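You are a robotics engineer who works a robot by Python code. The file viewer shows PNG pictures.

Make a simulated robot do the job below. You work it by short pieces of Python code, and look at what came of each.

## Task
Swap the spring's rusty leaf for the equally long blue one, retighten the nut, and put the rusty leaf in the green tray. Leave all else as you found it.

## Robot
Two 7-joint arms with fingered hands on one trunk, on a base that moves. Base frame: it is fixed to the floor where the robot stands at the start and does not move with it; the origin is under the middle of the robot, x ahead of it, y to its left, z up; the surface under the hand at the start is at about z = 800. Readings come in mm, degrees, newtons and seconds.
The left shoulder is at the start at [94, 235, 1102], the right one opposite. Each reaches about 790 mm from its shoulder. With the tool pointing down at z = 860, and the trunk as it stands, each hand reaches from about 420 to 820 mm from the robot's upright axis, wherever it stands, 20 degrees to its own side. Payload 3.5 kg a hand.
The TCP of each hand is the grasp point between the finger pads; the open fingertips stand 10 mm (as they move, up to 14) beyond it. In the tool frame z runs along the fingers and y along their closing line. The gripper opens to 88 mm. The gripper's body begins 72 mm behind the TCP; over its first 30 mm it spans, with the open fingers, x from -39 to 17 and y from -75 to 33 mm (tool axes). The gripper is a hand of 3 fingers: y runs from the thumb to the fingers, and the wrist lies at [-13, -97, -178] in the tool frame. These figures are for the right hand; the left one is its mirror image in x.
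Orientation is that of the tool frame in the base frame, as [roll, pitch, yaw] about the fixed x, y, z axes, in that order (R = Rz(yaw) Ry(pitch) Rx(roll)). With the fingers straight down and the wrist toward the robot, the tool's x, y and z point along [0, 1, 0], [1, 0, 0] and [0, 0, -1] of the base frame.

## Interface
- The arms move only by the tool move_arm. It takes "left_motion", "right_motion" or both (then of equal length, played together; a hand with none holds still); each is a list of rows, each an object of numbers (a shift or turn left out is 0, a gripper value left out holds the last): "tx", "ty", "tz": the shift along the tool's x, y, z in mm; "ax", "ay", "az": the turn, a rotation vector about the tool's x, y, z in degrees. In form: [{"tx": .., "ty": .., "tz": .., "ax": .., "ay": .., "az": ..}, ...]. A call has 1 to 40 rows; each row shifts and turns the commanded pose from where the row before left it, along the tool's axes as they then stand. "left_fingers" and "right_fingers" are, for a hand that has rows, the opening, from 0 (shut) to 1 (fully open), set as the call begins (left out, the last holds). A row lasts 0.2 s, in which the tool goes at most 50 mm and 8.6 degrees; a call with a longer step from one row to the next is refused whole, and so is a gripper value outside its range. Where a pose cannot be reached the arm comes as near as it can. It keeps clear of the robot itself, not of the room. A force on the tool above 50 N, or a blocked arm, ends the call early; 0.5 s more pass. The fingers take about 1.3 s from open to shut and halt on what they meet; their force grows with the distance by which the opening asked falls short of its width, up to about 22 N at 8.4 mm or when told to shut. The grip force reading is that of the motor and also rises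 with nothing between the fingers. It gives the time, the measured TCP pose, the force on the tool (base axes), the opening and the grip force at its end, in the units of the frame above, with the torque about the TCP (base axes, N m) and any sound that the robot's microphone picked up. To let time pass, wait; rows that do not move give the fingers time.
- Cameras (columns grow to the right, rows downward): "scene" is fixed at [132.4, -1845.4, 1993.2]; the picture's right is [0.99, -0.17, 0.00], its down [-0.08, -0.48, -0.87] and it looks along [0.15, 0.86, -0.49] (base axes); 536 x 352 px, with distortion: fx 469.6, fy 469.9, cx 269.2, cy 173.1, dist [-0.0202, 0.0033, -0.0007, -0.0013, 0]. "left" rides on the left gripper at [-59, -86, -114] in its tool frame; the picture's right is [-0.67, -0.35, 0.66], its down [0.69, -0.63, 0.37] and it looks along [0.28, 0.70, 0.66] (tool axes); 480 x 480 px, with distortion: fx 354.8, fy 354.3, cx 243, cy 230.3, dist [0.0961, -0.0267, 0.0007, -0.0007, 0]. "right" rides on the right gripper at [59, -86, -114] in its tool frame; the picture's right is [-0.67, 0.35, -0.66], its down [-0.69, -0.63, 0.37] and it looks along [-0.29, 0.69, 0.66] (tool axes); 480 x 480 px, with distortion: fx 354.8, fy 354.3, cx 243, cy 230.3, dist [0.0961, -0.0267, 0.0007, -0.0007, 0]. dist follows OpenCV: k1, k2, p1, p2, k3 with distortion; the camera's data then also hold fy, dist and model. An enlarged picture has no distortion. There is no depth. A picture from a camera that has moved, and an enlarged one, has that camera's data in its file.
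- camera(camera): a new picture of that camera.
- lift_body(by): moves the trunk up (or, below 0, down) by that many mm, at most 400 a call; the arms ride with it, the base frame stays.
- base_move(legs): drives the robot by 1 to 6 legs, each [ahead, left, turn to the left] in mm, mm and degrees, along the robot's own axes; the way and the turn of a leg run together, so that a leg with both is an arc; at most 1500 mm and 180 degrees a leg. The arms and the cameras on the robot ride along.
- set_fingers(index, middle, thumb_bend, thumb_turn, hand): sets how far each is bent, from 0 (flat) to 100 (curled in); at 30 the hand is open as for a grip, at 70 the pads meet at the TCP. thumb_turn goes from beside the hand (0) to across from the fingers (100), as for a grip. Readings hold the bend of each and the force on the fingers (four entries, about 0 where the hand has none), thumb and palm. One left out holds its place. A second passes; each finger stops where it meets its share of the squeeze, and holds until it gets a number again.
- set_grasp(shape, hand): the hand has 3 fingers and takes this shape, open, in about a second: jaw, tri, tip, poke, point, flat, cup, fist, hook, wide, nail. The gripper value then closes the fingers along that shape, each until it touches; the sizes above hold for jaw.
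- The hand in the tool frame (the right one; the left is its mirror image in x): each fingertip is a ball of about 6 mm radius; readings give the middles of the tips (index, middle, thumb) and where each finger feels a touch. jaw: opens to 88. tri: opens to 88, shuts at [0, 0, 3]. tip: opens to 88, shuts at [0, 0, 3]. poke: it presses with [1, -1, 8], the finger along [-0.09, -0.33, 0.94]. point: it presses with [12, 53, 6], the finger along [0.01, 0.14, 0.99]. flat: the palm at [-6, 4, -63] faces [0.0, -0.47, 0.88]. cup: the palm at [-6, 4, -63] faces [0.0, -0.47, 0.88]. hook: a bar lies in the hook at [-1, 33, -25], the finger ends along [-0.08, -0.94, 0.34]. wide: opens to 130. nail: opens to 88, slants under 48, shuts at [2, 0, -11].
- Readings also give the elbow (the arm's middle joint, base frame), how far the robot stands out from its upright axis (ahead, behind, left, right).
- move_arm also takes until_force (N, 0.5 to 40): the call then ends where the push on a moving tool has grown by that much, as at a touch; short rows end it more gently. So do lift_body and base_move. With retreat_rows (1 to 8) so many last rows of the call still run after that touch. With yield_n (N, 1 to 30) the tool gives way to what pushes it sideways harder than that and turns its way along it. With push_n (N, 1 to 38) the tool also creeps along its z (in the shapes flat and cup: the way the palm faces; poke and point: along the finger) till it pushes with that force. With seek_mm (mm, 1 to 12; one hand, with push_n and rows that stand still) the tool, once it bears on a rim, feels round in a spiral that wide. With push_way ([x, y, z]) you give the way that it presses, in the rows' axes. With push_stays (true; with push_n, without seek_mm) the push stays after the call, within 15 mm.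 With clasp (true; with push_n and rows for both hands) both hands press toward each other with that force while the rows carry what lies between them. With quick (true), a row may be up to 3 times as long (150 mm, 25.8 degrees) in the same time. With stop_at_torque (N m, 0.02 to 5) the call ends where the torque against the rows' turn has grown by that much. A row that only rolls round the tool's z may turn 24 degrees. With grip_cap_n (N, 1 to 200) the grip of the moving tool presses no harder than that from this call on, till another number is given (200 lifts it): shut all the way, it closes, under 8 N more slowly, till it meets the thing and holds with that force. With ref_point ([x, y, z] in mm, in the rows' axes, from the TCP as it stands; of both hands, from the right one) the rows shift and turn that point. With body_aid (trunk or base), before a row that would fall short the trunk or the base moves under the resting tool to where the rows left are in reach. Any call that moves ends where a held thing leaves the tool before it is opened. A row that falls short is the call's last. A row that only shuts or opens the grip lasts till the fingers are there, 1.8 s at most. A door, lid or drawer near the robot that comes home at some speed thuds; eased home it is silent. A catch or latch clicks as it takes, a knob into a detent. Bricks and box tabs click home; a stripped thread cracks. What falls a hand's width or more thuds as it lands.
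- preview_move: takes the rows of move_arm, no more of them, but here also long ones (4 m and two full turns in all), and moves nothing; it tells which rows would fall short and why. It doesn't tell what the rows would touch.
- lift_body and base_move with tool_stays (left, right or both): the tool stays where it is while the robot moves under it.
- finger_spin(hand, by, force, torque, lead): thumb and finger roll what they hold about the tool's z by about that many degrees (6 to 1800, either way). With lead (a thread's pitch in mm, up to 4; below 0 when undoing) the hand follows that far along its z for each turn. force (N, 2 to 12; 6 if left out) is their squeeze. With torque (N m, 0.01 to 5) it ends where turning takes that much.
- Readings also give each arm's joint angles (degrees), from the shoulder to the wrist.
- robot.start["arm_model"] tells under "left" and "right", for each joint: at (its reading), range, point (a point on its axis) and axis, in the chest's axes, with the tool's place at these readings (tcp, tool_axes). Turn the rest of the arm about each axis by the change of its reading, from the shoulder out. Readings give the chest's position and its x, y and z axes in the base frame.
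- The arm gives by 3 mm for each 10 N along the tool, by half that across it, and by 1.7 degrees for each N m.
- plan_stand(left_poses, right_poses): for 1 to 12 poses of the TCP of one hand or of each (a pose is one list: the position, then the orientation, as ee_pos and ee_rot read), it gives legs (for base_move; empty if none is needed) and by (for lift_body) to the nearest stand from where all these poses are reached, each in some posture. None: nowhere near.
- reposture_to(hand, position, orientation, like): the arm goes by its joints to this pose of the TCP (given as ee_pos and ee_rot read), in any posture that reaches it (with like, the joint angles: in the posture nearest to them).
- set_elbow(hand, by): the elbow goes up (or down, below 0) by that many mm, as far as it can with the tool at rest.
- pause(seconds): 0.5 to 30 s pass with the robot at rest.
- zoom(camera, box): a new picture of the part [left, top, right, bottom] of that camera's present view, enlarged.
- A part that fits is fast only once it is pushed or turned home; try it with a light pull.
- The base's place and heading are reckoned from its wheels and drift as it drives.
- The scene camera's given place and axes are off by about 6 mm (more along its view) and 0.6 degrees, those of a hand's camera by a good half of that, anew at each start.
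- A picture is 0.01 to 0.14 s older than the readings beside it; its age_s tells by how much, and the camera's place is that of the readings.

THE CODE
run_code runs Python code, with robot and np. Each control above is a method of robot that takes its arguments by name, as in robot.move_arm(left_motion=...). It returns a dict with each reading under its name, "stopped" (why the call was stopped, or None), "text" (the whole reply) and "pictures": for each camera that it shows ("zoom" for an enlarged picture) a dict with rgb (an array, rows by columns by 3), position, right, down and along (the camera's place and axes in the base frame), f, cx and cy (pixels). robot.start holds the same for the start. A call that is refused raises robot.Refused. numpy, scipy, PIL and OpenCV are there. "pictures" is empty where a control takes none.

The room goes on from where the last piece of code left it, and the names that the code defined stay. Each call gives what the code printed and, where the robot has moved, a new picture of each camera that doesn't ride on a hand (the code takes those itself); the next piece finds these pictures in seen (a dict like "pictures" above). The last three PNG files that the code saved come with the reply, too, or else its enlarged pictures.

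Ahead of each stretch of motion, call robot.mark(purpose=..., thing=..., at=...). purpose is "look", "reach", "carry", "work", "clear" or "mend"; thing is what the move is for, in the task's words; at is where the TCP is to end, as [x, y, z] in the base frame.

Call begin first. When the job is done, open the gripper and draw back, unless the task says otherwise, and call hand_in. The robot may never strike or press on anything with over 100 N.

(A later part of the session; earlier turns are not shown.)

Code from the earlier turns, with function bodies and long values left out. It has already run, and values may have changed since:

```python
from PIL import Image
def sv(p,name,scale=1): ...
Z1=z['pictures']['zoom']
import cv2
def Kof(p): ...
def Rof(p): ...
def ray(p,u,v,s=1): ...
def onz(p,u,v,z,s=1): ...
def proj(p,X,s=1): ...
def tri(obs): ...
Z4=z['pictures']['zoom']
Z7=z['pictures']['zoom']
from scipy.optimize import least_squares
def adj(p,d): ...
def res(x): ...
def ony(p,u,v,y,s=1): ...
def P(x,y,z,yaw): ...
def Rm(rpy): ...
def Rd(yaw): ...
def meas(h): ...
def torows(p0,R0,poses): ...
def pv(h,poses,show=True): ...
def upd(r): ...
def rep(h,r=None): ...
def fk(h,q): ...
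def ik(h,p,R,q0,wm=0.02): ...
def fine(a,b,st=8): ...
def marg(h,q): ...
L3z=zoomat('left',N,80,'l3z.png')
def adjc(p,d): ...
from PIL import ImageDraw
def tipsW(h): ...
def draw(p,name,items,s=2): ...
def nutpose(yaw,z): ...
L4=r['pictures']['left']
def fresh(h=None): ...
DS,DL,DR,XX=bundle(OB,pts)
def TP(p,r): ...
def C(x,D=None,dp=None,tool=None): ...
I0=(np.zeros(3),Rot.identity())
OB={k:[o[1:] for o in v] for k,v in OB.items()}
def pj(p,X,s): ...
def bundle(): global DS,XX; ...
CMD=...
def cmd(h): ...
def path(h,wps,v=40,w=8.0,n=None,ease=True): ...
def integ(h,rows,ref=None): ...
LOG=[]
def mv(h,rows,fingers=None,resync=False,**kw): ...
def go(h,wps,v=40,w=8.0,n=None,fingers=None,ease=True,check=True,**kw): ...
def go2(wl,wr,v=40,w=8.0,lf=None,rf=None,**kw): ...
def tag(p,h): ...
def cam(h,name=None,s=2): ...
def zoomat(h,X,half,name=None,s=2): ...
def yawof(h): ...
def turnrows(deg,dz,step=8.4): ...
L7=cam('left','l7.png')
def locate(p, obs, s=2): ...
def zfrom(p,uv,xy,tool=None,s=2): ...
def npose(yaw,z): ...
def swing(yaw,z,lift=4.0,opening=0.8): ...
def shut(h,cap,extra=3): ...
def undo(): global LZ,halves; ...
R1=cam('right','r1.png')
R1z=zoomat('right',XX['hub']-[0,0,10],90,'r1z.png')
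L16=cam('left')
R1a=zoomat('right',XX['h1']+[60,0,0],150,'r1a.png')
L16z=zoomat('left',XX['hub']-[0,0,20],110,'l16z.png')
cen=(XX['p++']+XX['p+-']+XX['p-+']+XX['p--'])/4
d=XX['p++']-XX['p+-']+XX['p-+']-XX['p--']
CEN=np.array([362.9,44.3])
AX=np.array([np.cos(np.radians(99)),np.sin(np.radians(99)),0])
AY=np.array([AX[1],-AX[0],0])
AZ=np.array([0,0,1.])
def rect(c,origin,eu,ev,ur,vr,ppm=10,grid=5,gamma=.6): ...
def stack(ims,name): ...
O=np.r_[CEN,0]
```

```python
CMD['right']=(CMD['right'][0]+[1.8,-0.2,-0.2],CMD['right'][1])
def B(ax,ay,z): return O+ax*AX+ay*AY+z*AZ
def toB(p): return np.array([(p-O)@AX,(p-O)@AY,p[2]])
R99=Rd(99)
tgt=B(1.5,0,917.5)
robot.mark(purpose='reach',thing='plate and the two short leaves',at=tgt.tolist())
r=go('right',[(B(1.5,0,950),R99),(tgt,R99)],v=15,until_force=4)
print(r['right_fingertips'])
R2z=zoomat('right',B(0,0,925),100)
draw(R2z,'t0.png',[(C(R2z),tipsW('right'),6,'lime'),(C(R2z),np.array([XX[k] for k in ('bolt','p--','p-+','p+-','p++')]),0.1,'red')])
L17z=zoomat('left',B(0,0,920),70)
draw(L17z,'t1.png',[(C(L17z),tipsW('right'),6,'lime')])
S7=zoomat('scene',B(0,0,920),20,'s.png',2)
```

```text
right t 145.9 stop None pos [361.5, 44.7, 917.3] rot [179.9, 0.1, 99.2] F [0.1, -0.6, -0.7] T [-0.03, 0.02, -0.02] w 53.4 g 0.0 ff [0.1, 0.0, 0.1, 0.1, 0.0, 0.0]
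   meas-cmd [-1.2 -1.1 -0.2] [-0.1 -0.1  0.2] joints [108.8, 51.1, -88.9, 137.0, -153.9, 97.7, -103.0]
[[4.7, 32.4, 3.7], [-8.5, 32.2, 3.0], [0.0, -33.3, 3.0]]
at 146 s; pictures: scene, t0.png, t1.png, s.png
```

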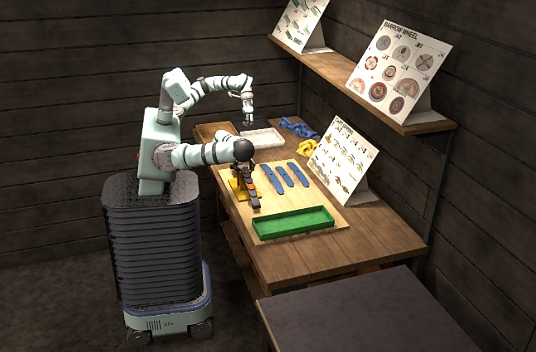

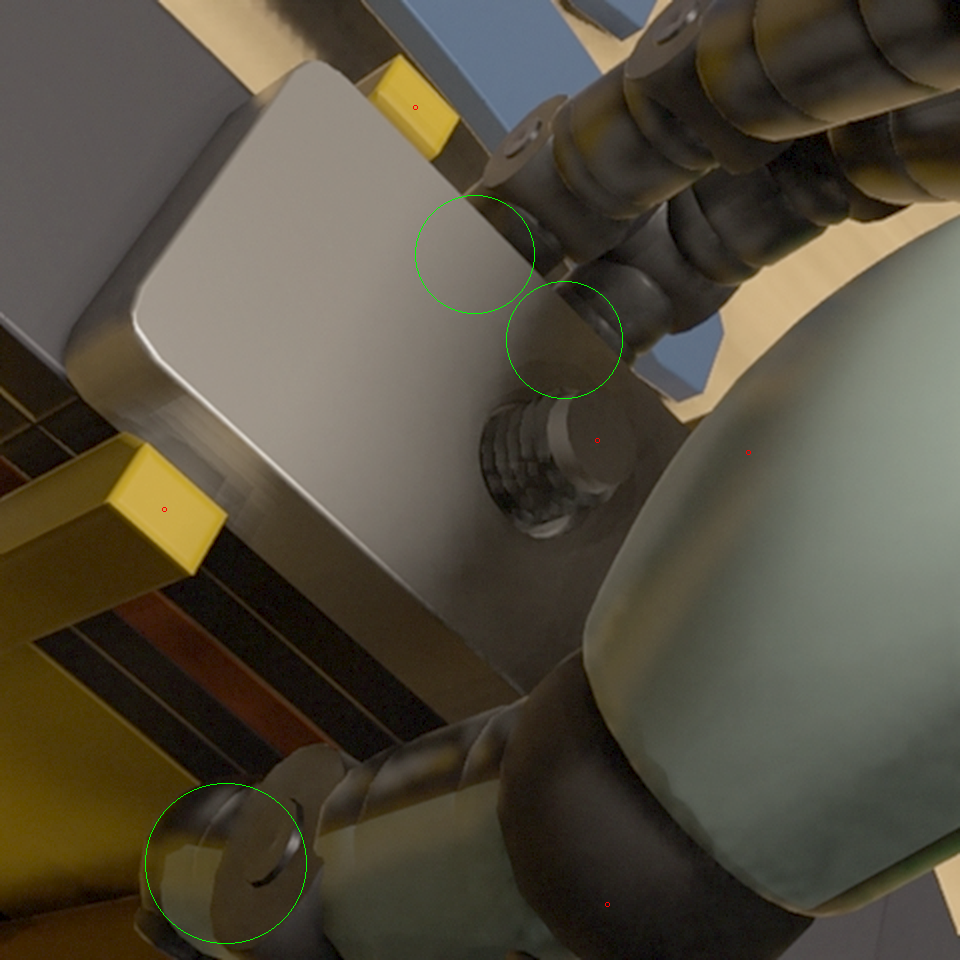

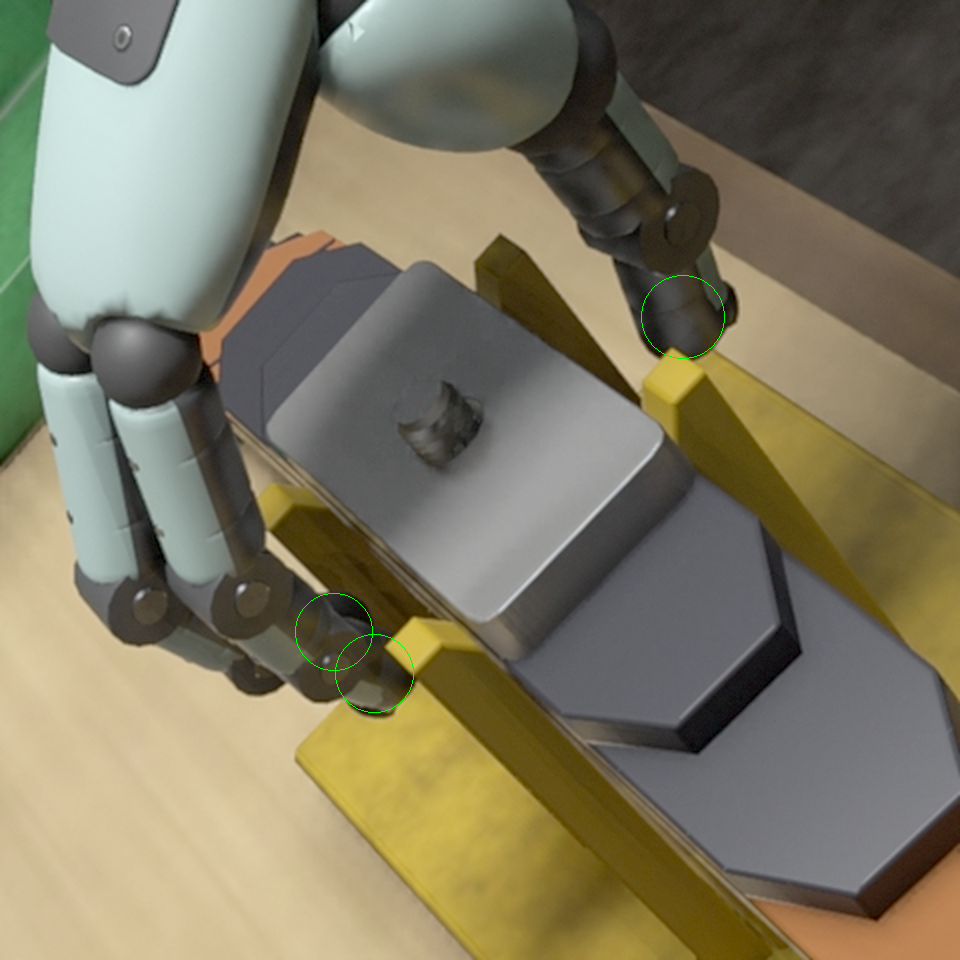

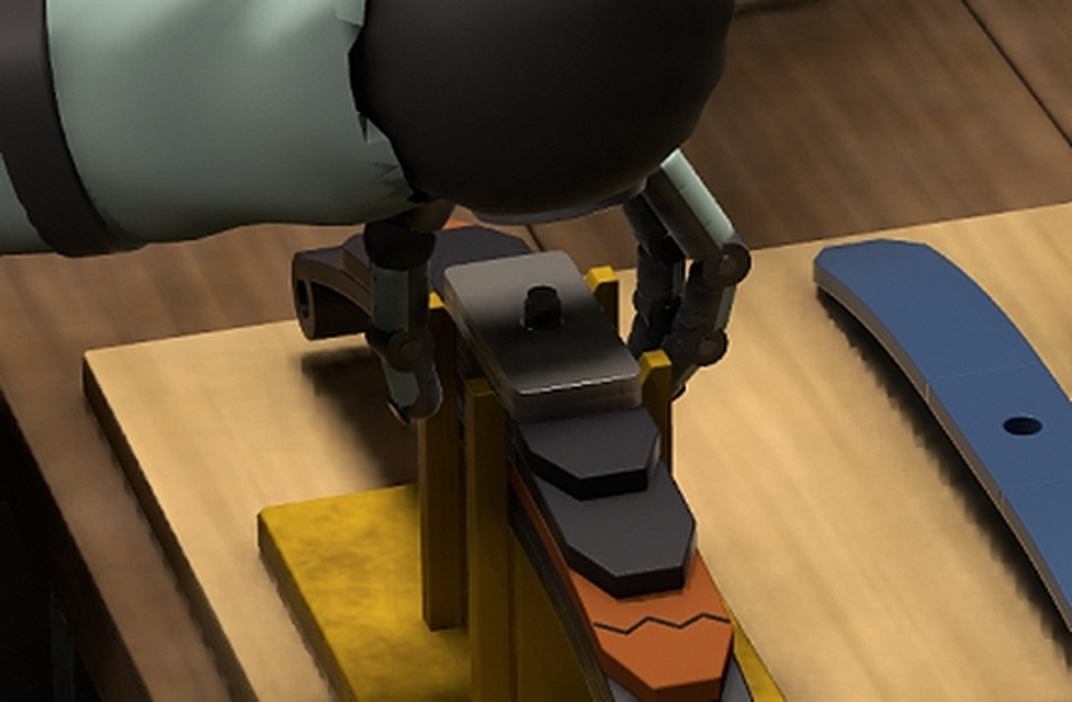

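```python
def locate(p,obs,s=2,prior=1.0):
    def f(d):
        c=C(p,tool=(p['tool'][0]+d,p['tool'][1]))
        return np.concatenate([pj(c,XX[k],s)-uv for k,uv in obs.items()]+[d*prior])
    so=least_squares(f,np.zeros(3)); return p['tool'][0]+so.x,so.fun[:-3]
t=locate(R2z,{'p++':(415,107),'p-+':(168,509),'bolt':(601,440)}); print(toB(t[0]),t[1],toB(CMD['right'][0]))
d=B(1.5,0.3,916.5)-t[0]; print(d)
dt=CMD['right'][1].inv().apply(d)
r=mv('right',[dict(tx=dt[0],ty=dt[1],tz=dt[2])],fingers=0.0,grip_cap_n=200)
r=shut('right',200)
R3z=zoomat('right',B(0,0,925),100,'t0.png'); L17z=zoomat('left',B(0,0,920),70,'t1.png')
```

```text
[  0.7  -1.4 917.2] [ 2.7 -0.3 -0.7 -0.2 -1.6  0.4] [  1.5  -0.  917.5]
[ 1.5  1.1 -0.7]
right t 146.5 stop None pos [362.7, 46.8, 917.4] rot [179.9, 0.1, 99.2] F [-0.8, 1.0, 0.6] T [-0.01, -0.03, 0.01] w 43.5 g 0.0 ff [0.0, 0.1, 0.0, 0.0, 0.0, 0.1]
   meas-cmd [-1.5 -0.   0.6] [-0.1 -0.1  0.2] joints [108.7, 50.8, -88.9, 136.4, -153.8, 97.4, -103.1]
right t 147.2 stop None pos [362.7, 46.6, 917.0] rot [179.8, 0.1, 99.2] F [1.0, 0.4, -0.3] T [0.03, 0.0, 0.0] w 28.5 g 22.2 ff [5.5, 2.2, 0.1, 0.1, 6.3, 0.0]
   meas-cmd [-1.5 -0.2  0.2] [-0.1 -0.2  0.2] joints [108.7, 50.8, -89.0, 136.4, -153.9, 97.4, -103.1]
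   tips [[5.1, 20.9, 3.7], [-9.9, 22.3, 3.2], [0.1, -23.2, 3.8]] touch [[5.3, 17.2, 3.5], [-9.1, 17.4, 2.8], [0.8, -18.1, 2.8]]
at 147 s; pictures: scene, t0.png, t1.png
```

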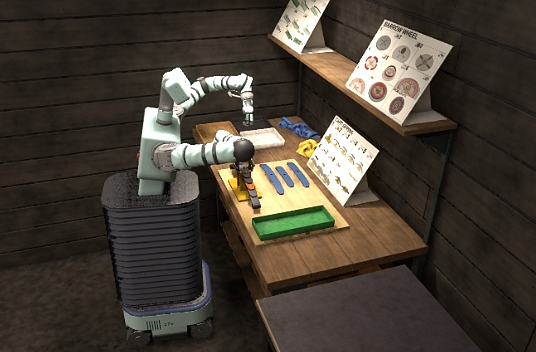

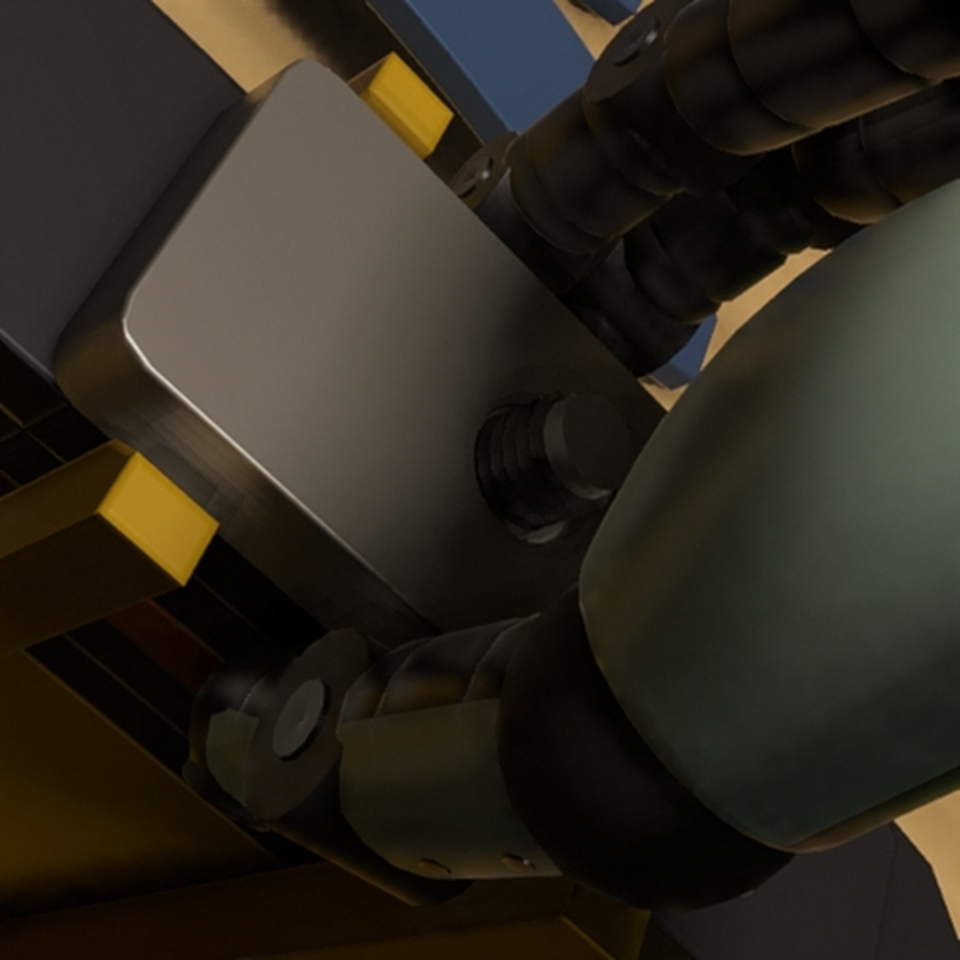

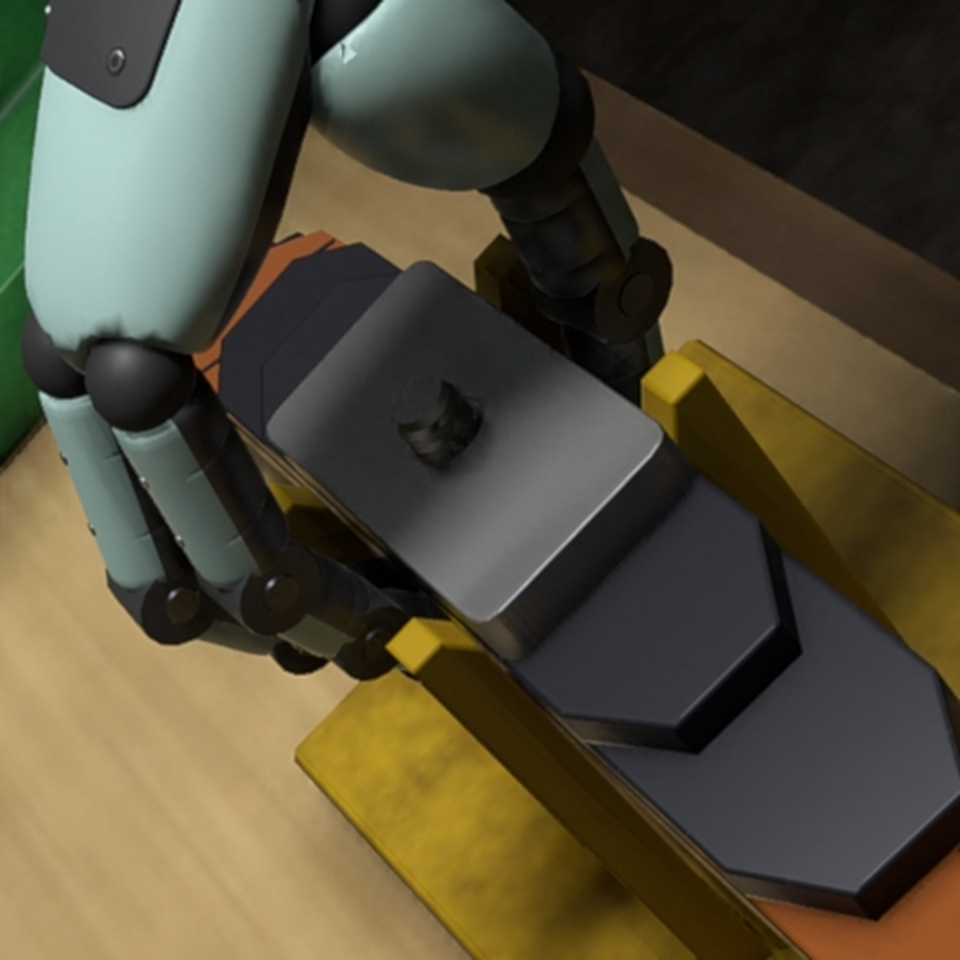

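```python
PACKGRIP=CMD['right']
robot.mark(purpose='carry',thing='plate and the two short leaves',at=B(-165,225,822).tolist())
r=mv('right',[{},{},{}]+[dict(tz=-1),dict(tz=-2),dict(tz=-3),dict(tz=-3),dict(tz=-3),{},{}])
print(r['right_fingertips'],r.get('right_touch'),r.get('right_mean force'))
R4z=zoomat('right',B(0,0,925),100,'t0.png'); L17z=zoomat('left',B(30,0,920),90,'t1.png')
```

```text
right t 149.3 stop None pos [364.6, 46.4, 930.7] rot [179.9, 0.0, 99.2] F [-0.8, -0.5, -7.7] T [0.01, 0.0, 0.0] w 24.4 g 21.6 ff [13.8, 7.6, 0.0, 0.0, 22.0, 0.0]
   meas-cmd [ 0.4 -0.4  1.9] [ 0.  -0.1  0.2] joints [110.0, 51.7, -87.6, 136.4, -151.5, 97.5, -104.1]
[[6.1, 19.1, 1.9], [-10.6, 19.8, 3.6], [0.0, -21.9, 3.0]] [[5.7, 17.1, 3.1], [-9.8, 16.5, 3.3], [0.5, -17.3, 2.9]] [-0.98, -0.46, -7.52]
at 149 s; pictures: scene, t0.png, t1.png
```

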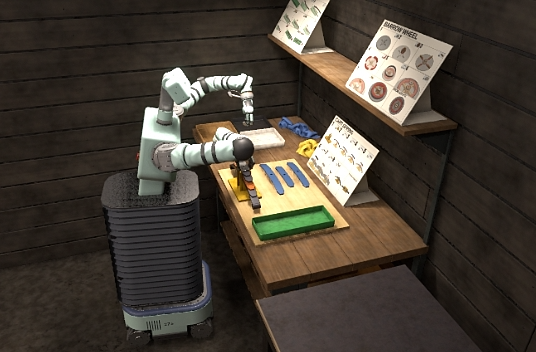

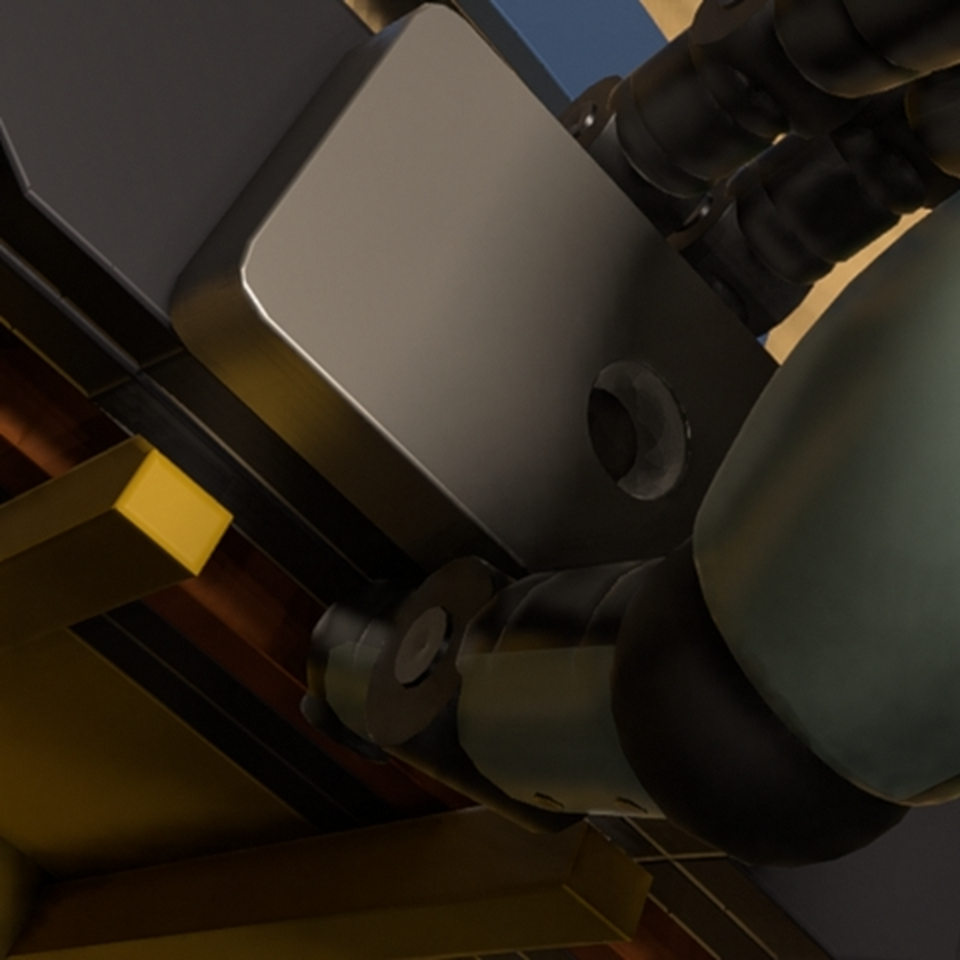

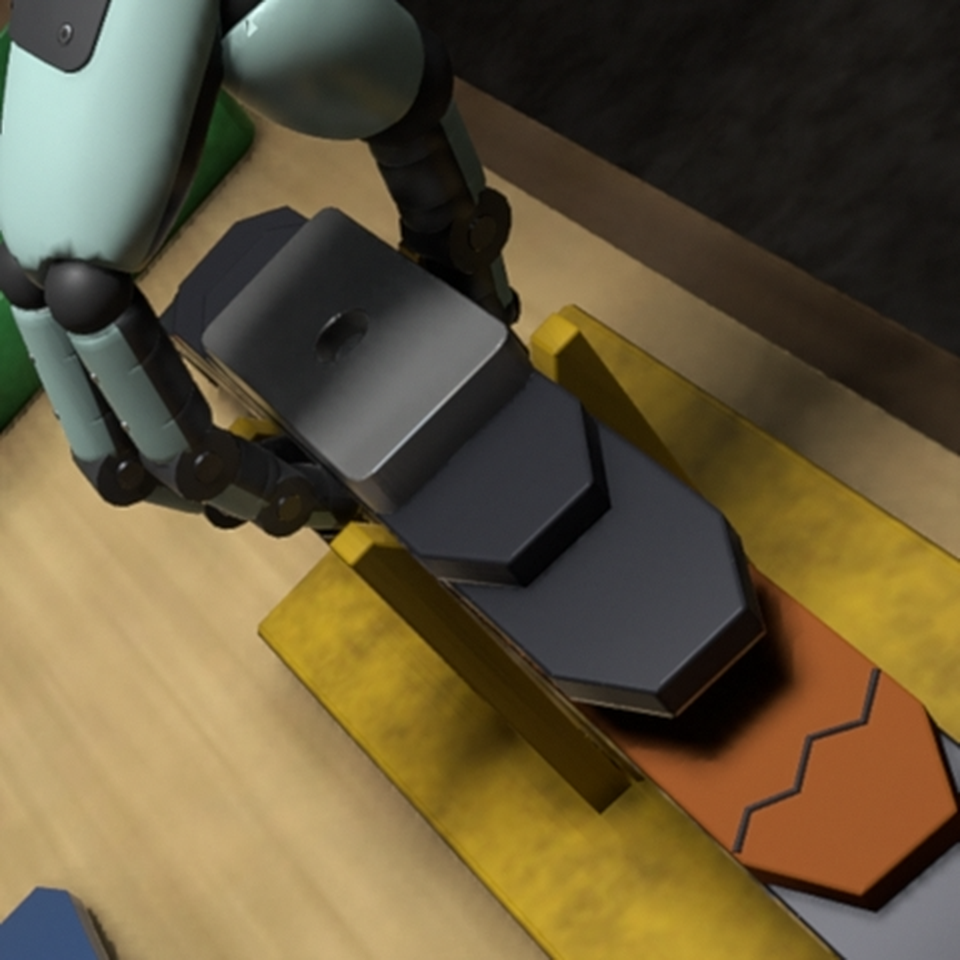

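```python
p=CMD['right'][0]; OFFR=PACKGRIP[0]-B(1.5,0.3,916.5); print(OFFR)
rows=[dict(tz=-t) for t in (3,6,8,8,8)]
CMD_keep=CMD['right']; CMD['right']=integ('right',rows); p1=CMD['right'][0]
rows2=path('right',[(p1+[3,-2,10],R99),(B(-45,80,975),R99),(B(-150,210,900),R99),(B(-163.5,225,860),R99),(B(-163.5,225,838),R99)],v=26)
CMD['right']=CMD_keep
print(len(rows+rows2),robot.preview_move(right_motion=rows+rows2)['text'])
r=mv('right',rows+rows2)
print(r['right_fingertips'],r.get('right_touch'))
R5=cam('right','t0.png'); S8=zoomat('scene',B(-163,225,830),30,'s.png',2)
```

```text
[1.2 1.  0.3]
20 every row is in reach
right fingertips at the last pose, as now bent (base frame): [[627.0, -73.0, 835.0], [631.0, -89.0, 835.0], [588.0, -86.0, 835.0]]
right t 153.8 stop None pos [610.0, -83.0, 840.1] rot [179.9, 0.0, 99.2] F [0.8, 0.9, -3.7] T [-0.01, 0.04, 0.0] w 6.6 g 21.5 ff [14.5, 7.3, 0.1, 0.0, 15.2, 0.0]
   meas-cmd [-0.7 -1.   2.1] [ 0.  -0.1  0.2] joints [89.9, 54.8, -85.5, 84.2, -133.2, 55.7, -140.2]
[[6.5, 3.1, 0.8], [-6.9, 3.0, 0.1], [0.8, -3.5, -0.5]] [[5.3, 3.4, -3.5], [-6.8, 4.1, -5.0], [0.4, -8.2, -17.7]]
at 154 s; pictures: scene, t0.png, s.png
```

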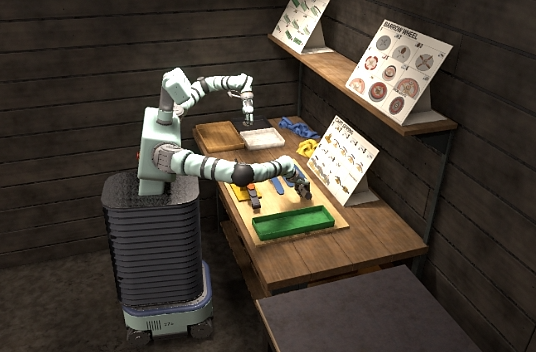

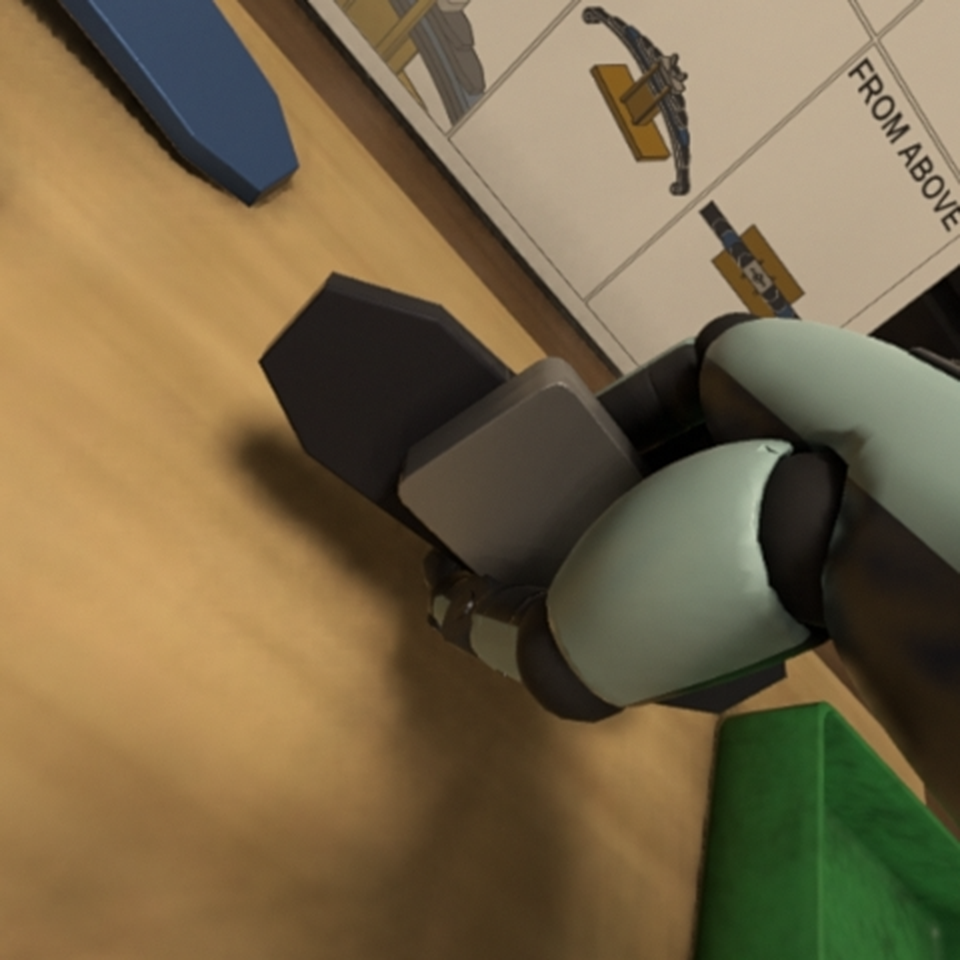

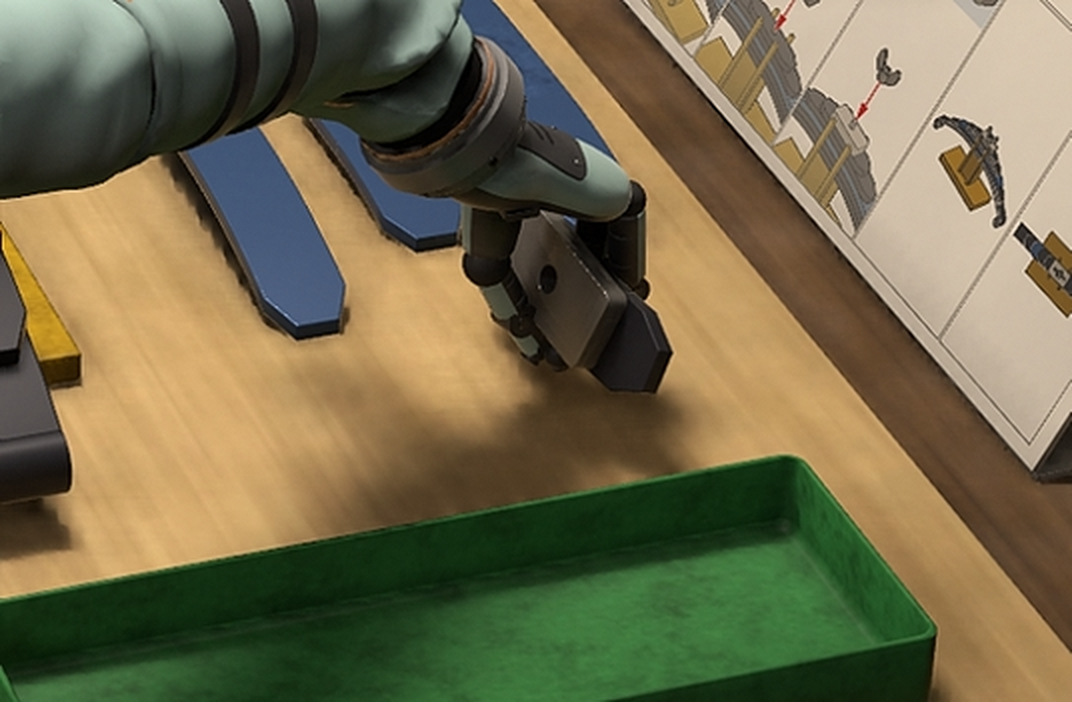

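```python
print(LOG[-1])
S9=zoomat('scene',B(0,20,880),42,'s.png',2.5)
L18=cam('left','t0.png'); L18z=zoomat('left',B(30,0,920),100,'t1.png')
```

```text
time: 153.8
left_ee_pos: [413.2, 271.5, 1054.0]
left_ee_rot: [179.6, 0.0, 9.3]
left_wrist_force: [-0.2, -0.3, -0.6]
left_torque: [-0.01, 0.0, 0.02]
left_width: 10.1
left_gripper_force: 7.3
left_shape: jaw
left_bend: [67.0, 67.0, 63.0, 100.0]
left_finger forces: [6.1, 5.5, 0.0, 0.0, 7.2, 0.1]
left_fingertips: [[-5.5, 8.7, 4.0], [9.3, 8.7, 3.0], [-0.5, -14.5, 1.7]]
left_touch: [[-2.9, 6.0, 3.3], [6.5, 6.3, 3.3], [-0.6, -9.8, 3.0]]
left_joint angles: [87.6, 80.7, -51.1, 109.6, 146.7, -84.2, -5.0]
left_elbow: [209.9, 568.7, 1157.4]
right_ee_pos: [610.0, -83.0, 840.1]
right_ee_rot: [179.9, 0.0, 99.2]
right_wrist_force: [0.8, 0.9, -3.7]
right_torque: [-0.01, 0.04, 0.0]
right_width: 6.6
right_gripper_force: 21.5
right_shape: jaw
right_bend: [72.0, 72.0, 67.0, 100.0]
right_finger forces: [14.5, 7.3, 0.1, 0.0, 15.2, 0.0]
right_fingertips: [[6.5, 3.1, 0.8], [-6.9, 3.0, 0.1], [0.8, -3.5, -0.5]]
right_touch: [[5.3, 3.4, -3.5], [-6.8, 4.1, -5.0], [0.4, -8.2, -17.7]]
right_joint angles: [89.9, 54.8, -85.5, 84.2, -133.2, 55.7, -140.2]
right_elbow: [306.0, -296.2, 1098.6]
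right joints allow a turn about the tool's z of: [100.0, -20.0]
trunk travel left (down, up): [-178.0, 277.0]
robot x, y, heading: [-51.3, 88.7, 0.4]
stands out: [701.0, 263.0, 546.0, 461.0]
chest position: [-11.3, 90.8, 1095.1]
chest axes: [[0.978, 0.0018, -0.2088], [-0.0019, 1.0, -0.0003], [0.2088, 0.0007, 0.978]]
at 154 s; pictures: s.png, t0.png, t1.png
```

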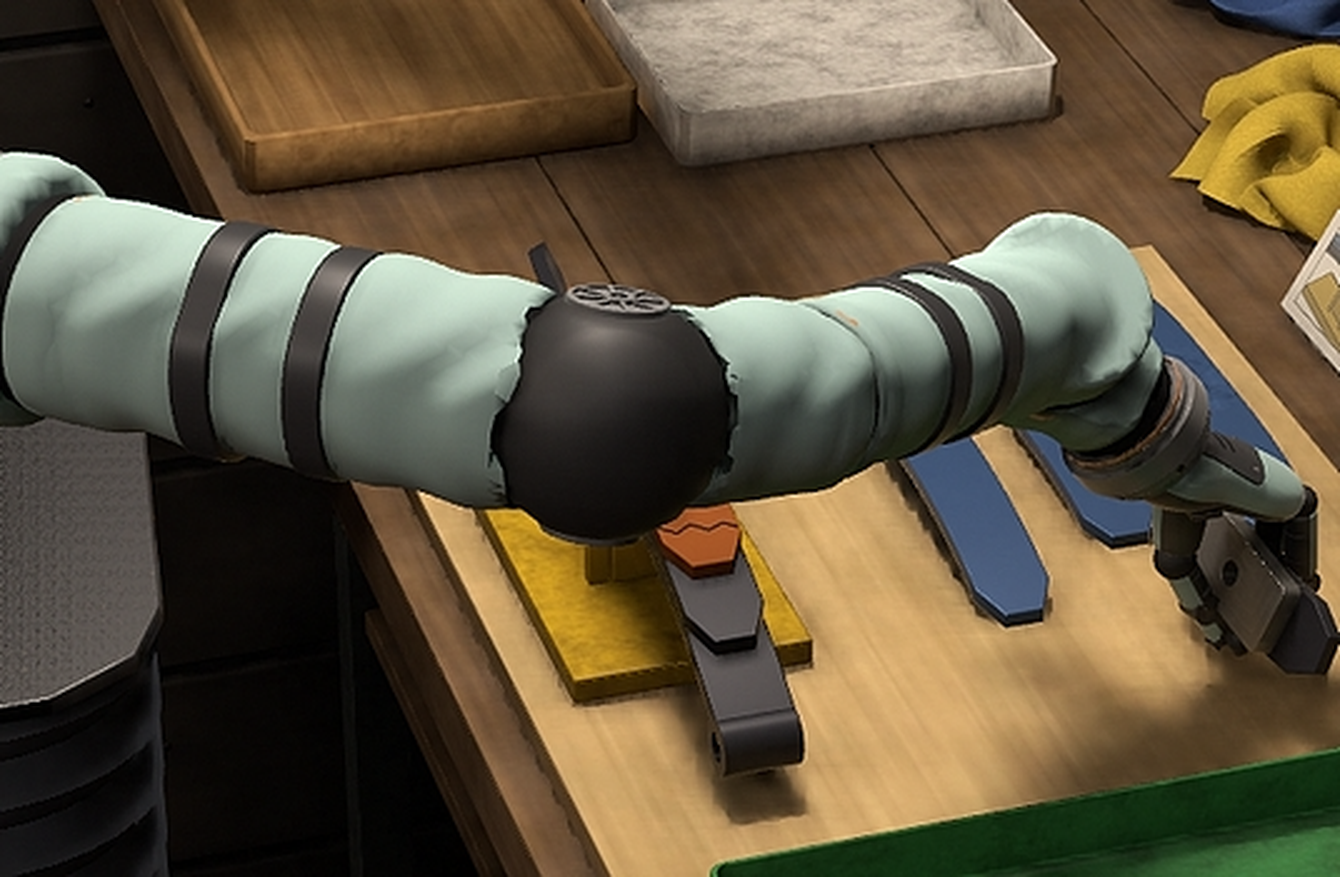

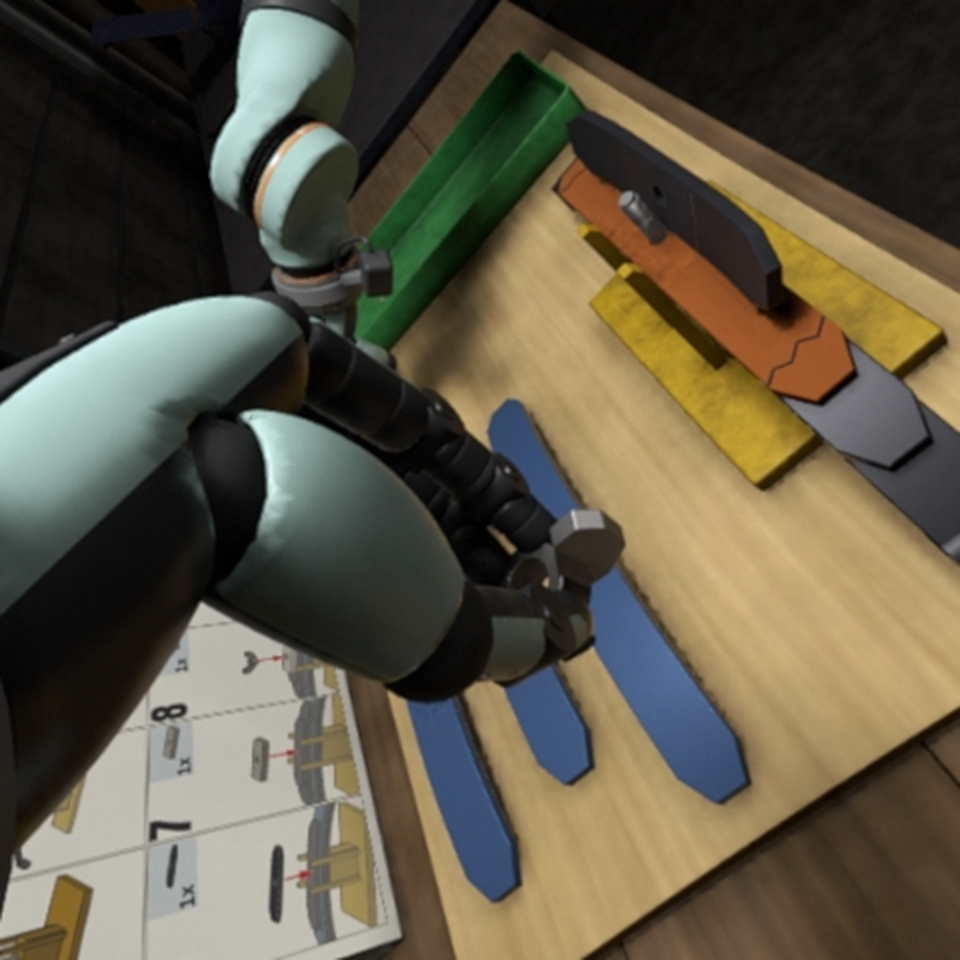

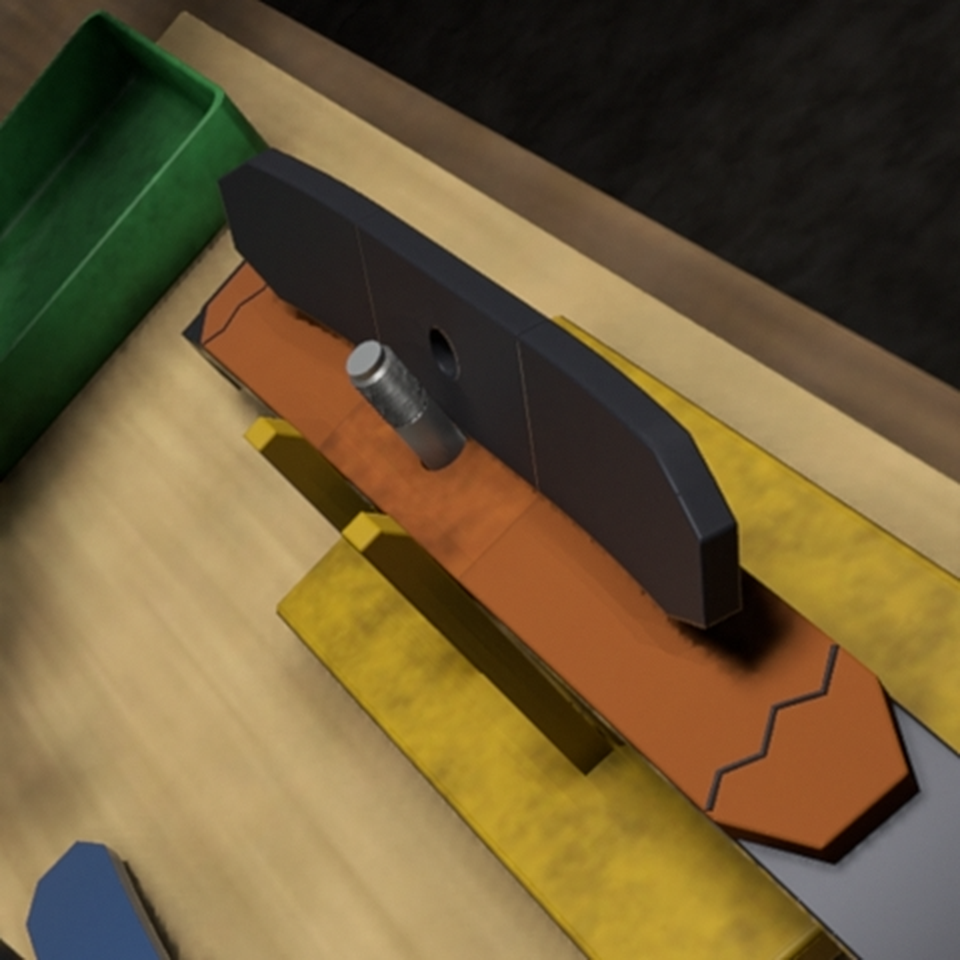

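```python
def onplane(c,uv,n,d,s=2):
    o,r=ray(c,*uv,s); n=np.array(n,float); return o+r*(d-o@n)/(r@n)
R5z=zoomat('right',meas('right')[0]+[0,15,20],120)
draw(R5z,'t0.png',[(C(R5z),tipsW('right'),6,'lime')])
S10=zoomat('scene',meas('right')[0]+[0,0,10],14)
draw(S10,'s.png',[(C(S10),tipsW('right'),6,'lime')],2.5)
c=C(L18z)
for uv in [(537,490),(377,338)]: print('low',toB(onz(c,*uv,907.3,2)))
for uv in [(518,340),(357,225),(550,319),(380,208)]:
    print('top',toB(onz(c,*uv,941,2)))
print('hole',toB(onz(c,443,353,924.5,2)))
cc=C(R5,tool=I0)
for uv in [(398,487),(562,380),(550,357),(260,361),(333,272)]:
    print(uv,[onplane(cc,uv,[1,0,0],x).round(1) for x in ((30,34,38) if uv[0]>390 else (58,62,66))])
```

```text
low [ 30.3  -5.2 907.3]
low [-43.8  -9.2 907.3]
top [ 33.6 -18.9 941. ]
top [-31.  -19.3 941. ]
top [ 36. -25. 941.]
top [-28.8 -24.5 941. ]
hole [ -0.7 -12.2 924.5]
(398, 487) [array([ 30. ,  -5.4, -15.3]), array([ 34. , -16.8, -28.8]), array([ 38. , -28.1, -42.3])]
(562, 380) [array([ 30. ,  -2.7, -54.8]), array([ 34. , -14.4, -62.8]), array([ 38. , -26.1, -70.7])]
(550, 357) [array([ 30. ,  10.5, -47.1]), array([ 34. ,  -3. , -56.2]), array([ 38. , -16.6, -65.2])]
(260, 361) [array([  58. ,  -97.1, -124.8]), array([62. ,  7. ,  0.5]), array([ 66. , 111.2, 125.7])]
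(333, 272) [array([  58. ,  -93.9, -118.4]), array([ 62. , -19.8, -52.7]), array([66. , 54.2, 13. ])]
at 154 s; pictures: t0.png, s.png
```

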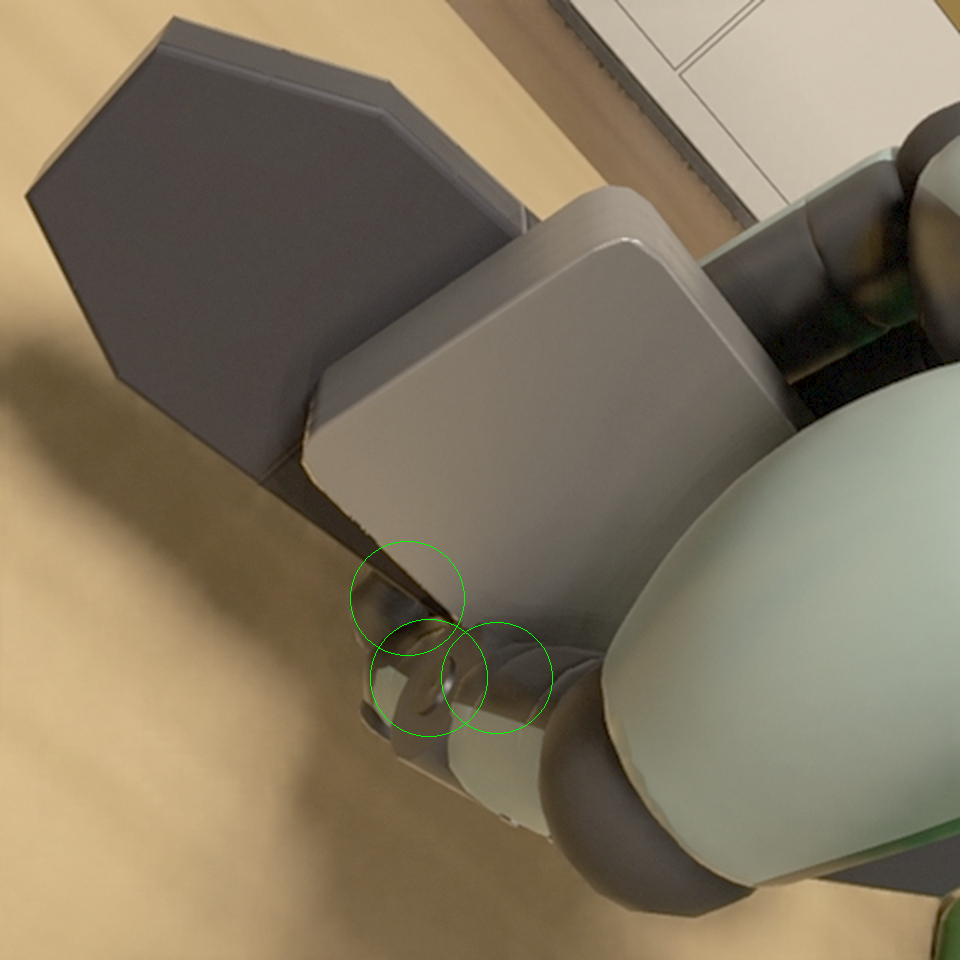

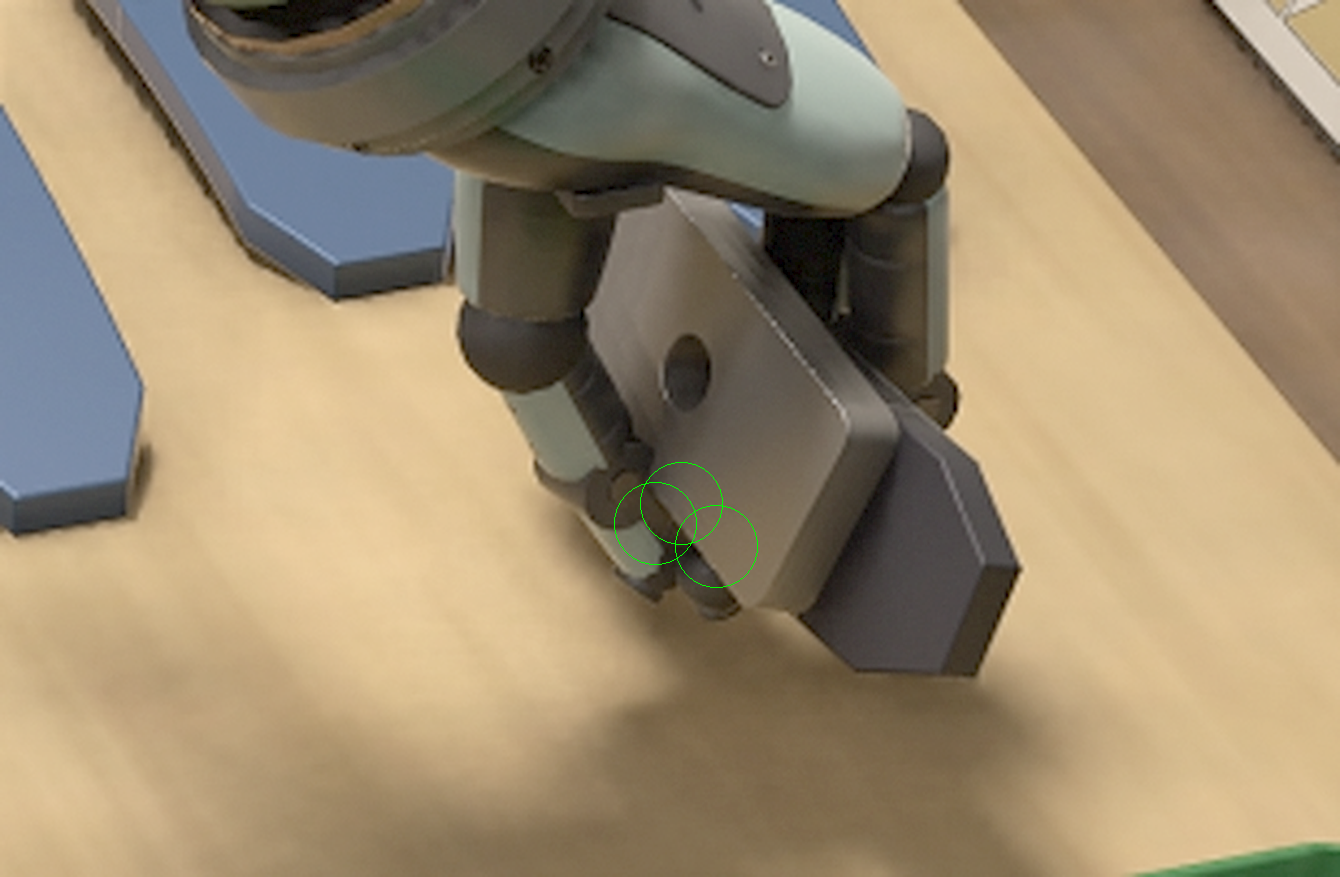

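```python
robot.mark(purpose='mend',thing='plate and top leaf',at=B(-185,152,822).tolist())
r=go('right',[(B(-182,160,830),R99),(B(-185,152,821.5),R99)],v=12,until_force=4)
print(r['right_fingertips'],r.get('right_touch'))
for o in (0.1,0.2):
    r=mv('right',[{},{}],fingers=o); print(r['right_fingertips'],r.get('right_touch'))
def look(name='s.png',half=16,dz=5):
    return zoomat('scene',meas('right')[0]+[0,0,dz],half,name,2)
S=look(); R6=cam('right','t0.png')
```

```text
right t 156.7 stop stopped in row 6 (right hand): the held thing left the tool; the commanded pose is now the measured one pos [563.4, -104.2, 834.0] rot [-180.0, 0.0, 99.2] F [-0.5, -0.6, -4.2] T [0.01, 0.02, -0.02] w 3.4 g 22.2 ff [4.8, 3.9, 0.0, 0.1, 10.0, 0.1]
   meas-cmd [0. 0. 0.] [0. 0. 0.] joints [87.7, 63.0, -86.0, 97.7, -139.6, 56.9, -133.1]
    ['stopped in row 6 (right hand): the held thing left the tool; the commanded pose is now the measured one']
[[5.1, 2.8, 2.0], [-9.5, -1.6, -2.8], [0.8, -3.5, -0.5]] [[8.1, 15.6, -41.9], [-9.2, 4.6, -9.1], [1.8, -8.8, -20.2]]
right t 158.5 stop None pos [564.3, -102.7, 832.8] rot [179.9, 0.0, 99.2] F [-0.7, 0.1, -4.0] T [0.03, 0.04, 0.0] w 8.8 g 0.2 ff [0.9, 3.1, 0.1, 0.0, 0.8, 0.0]
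   meas-cmd [ 0.9  1.5 -1.2] [ 0.  -0.1 -0. ] joints [87.5, 62.9, -86.1, 97.6, -139.8, 56.8, -133.0]
[[6.5, 4.4, 2.3], [-8.4, 2.0, -1.0], [0.8, -5.7, -0.2]] [[6.9, 6.1, -7.3], [-9.3, 5.8, -7.1], [-1.0, -7.8, -12.5]]
right t 160.8 stop None pos [563.7, -102.4, 832.8] rot [179.8, 0.0, 99.2] F [-0.4, 0.8, -0.3] T [-0.02, -0.04, -0.01] w 16.6 g 0.0 ff [0.0, 0.3, 0.1, 0.1, 0.0, 0.1]
   meas-cmd [ 0.3  1.8 -1.2] [ 0.  -0.2 -0. ] joints [87.5, 62.8, -86.1, 97.7, -139.9, 56.9, -132.8]
[[5.5, 14.2, 3.1], [-8.8, 13.6, 4.3], [-0.8, -14.0, 2.4]] None
at 161 s; pictures: scene, s.png, t0.png
```

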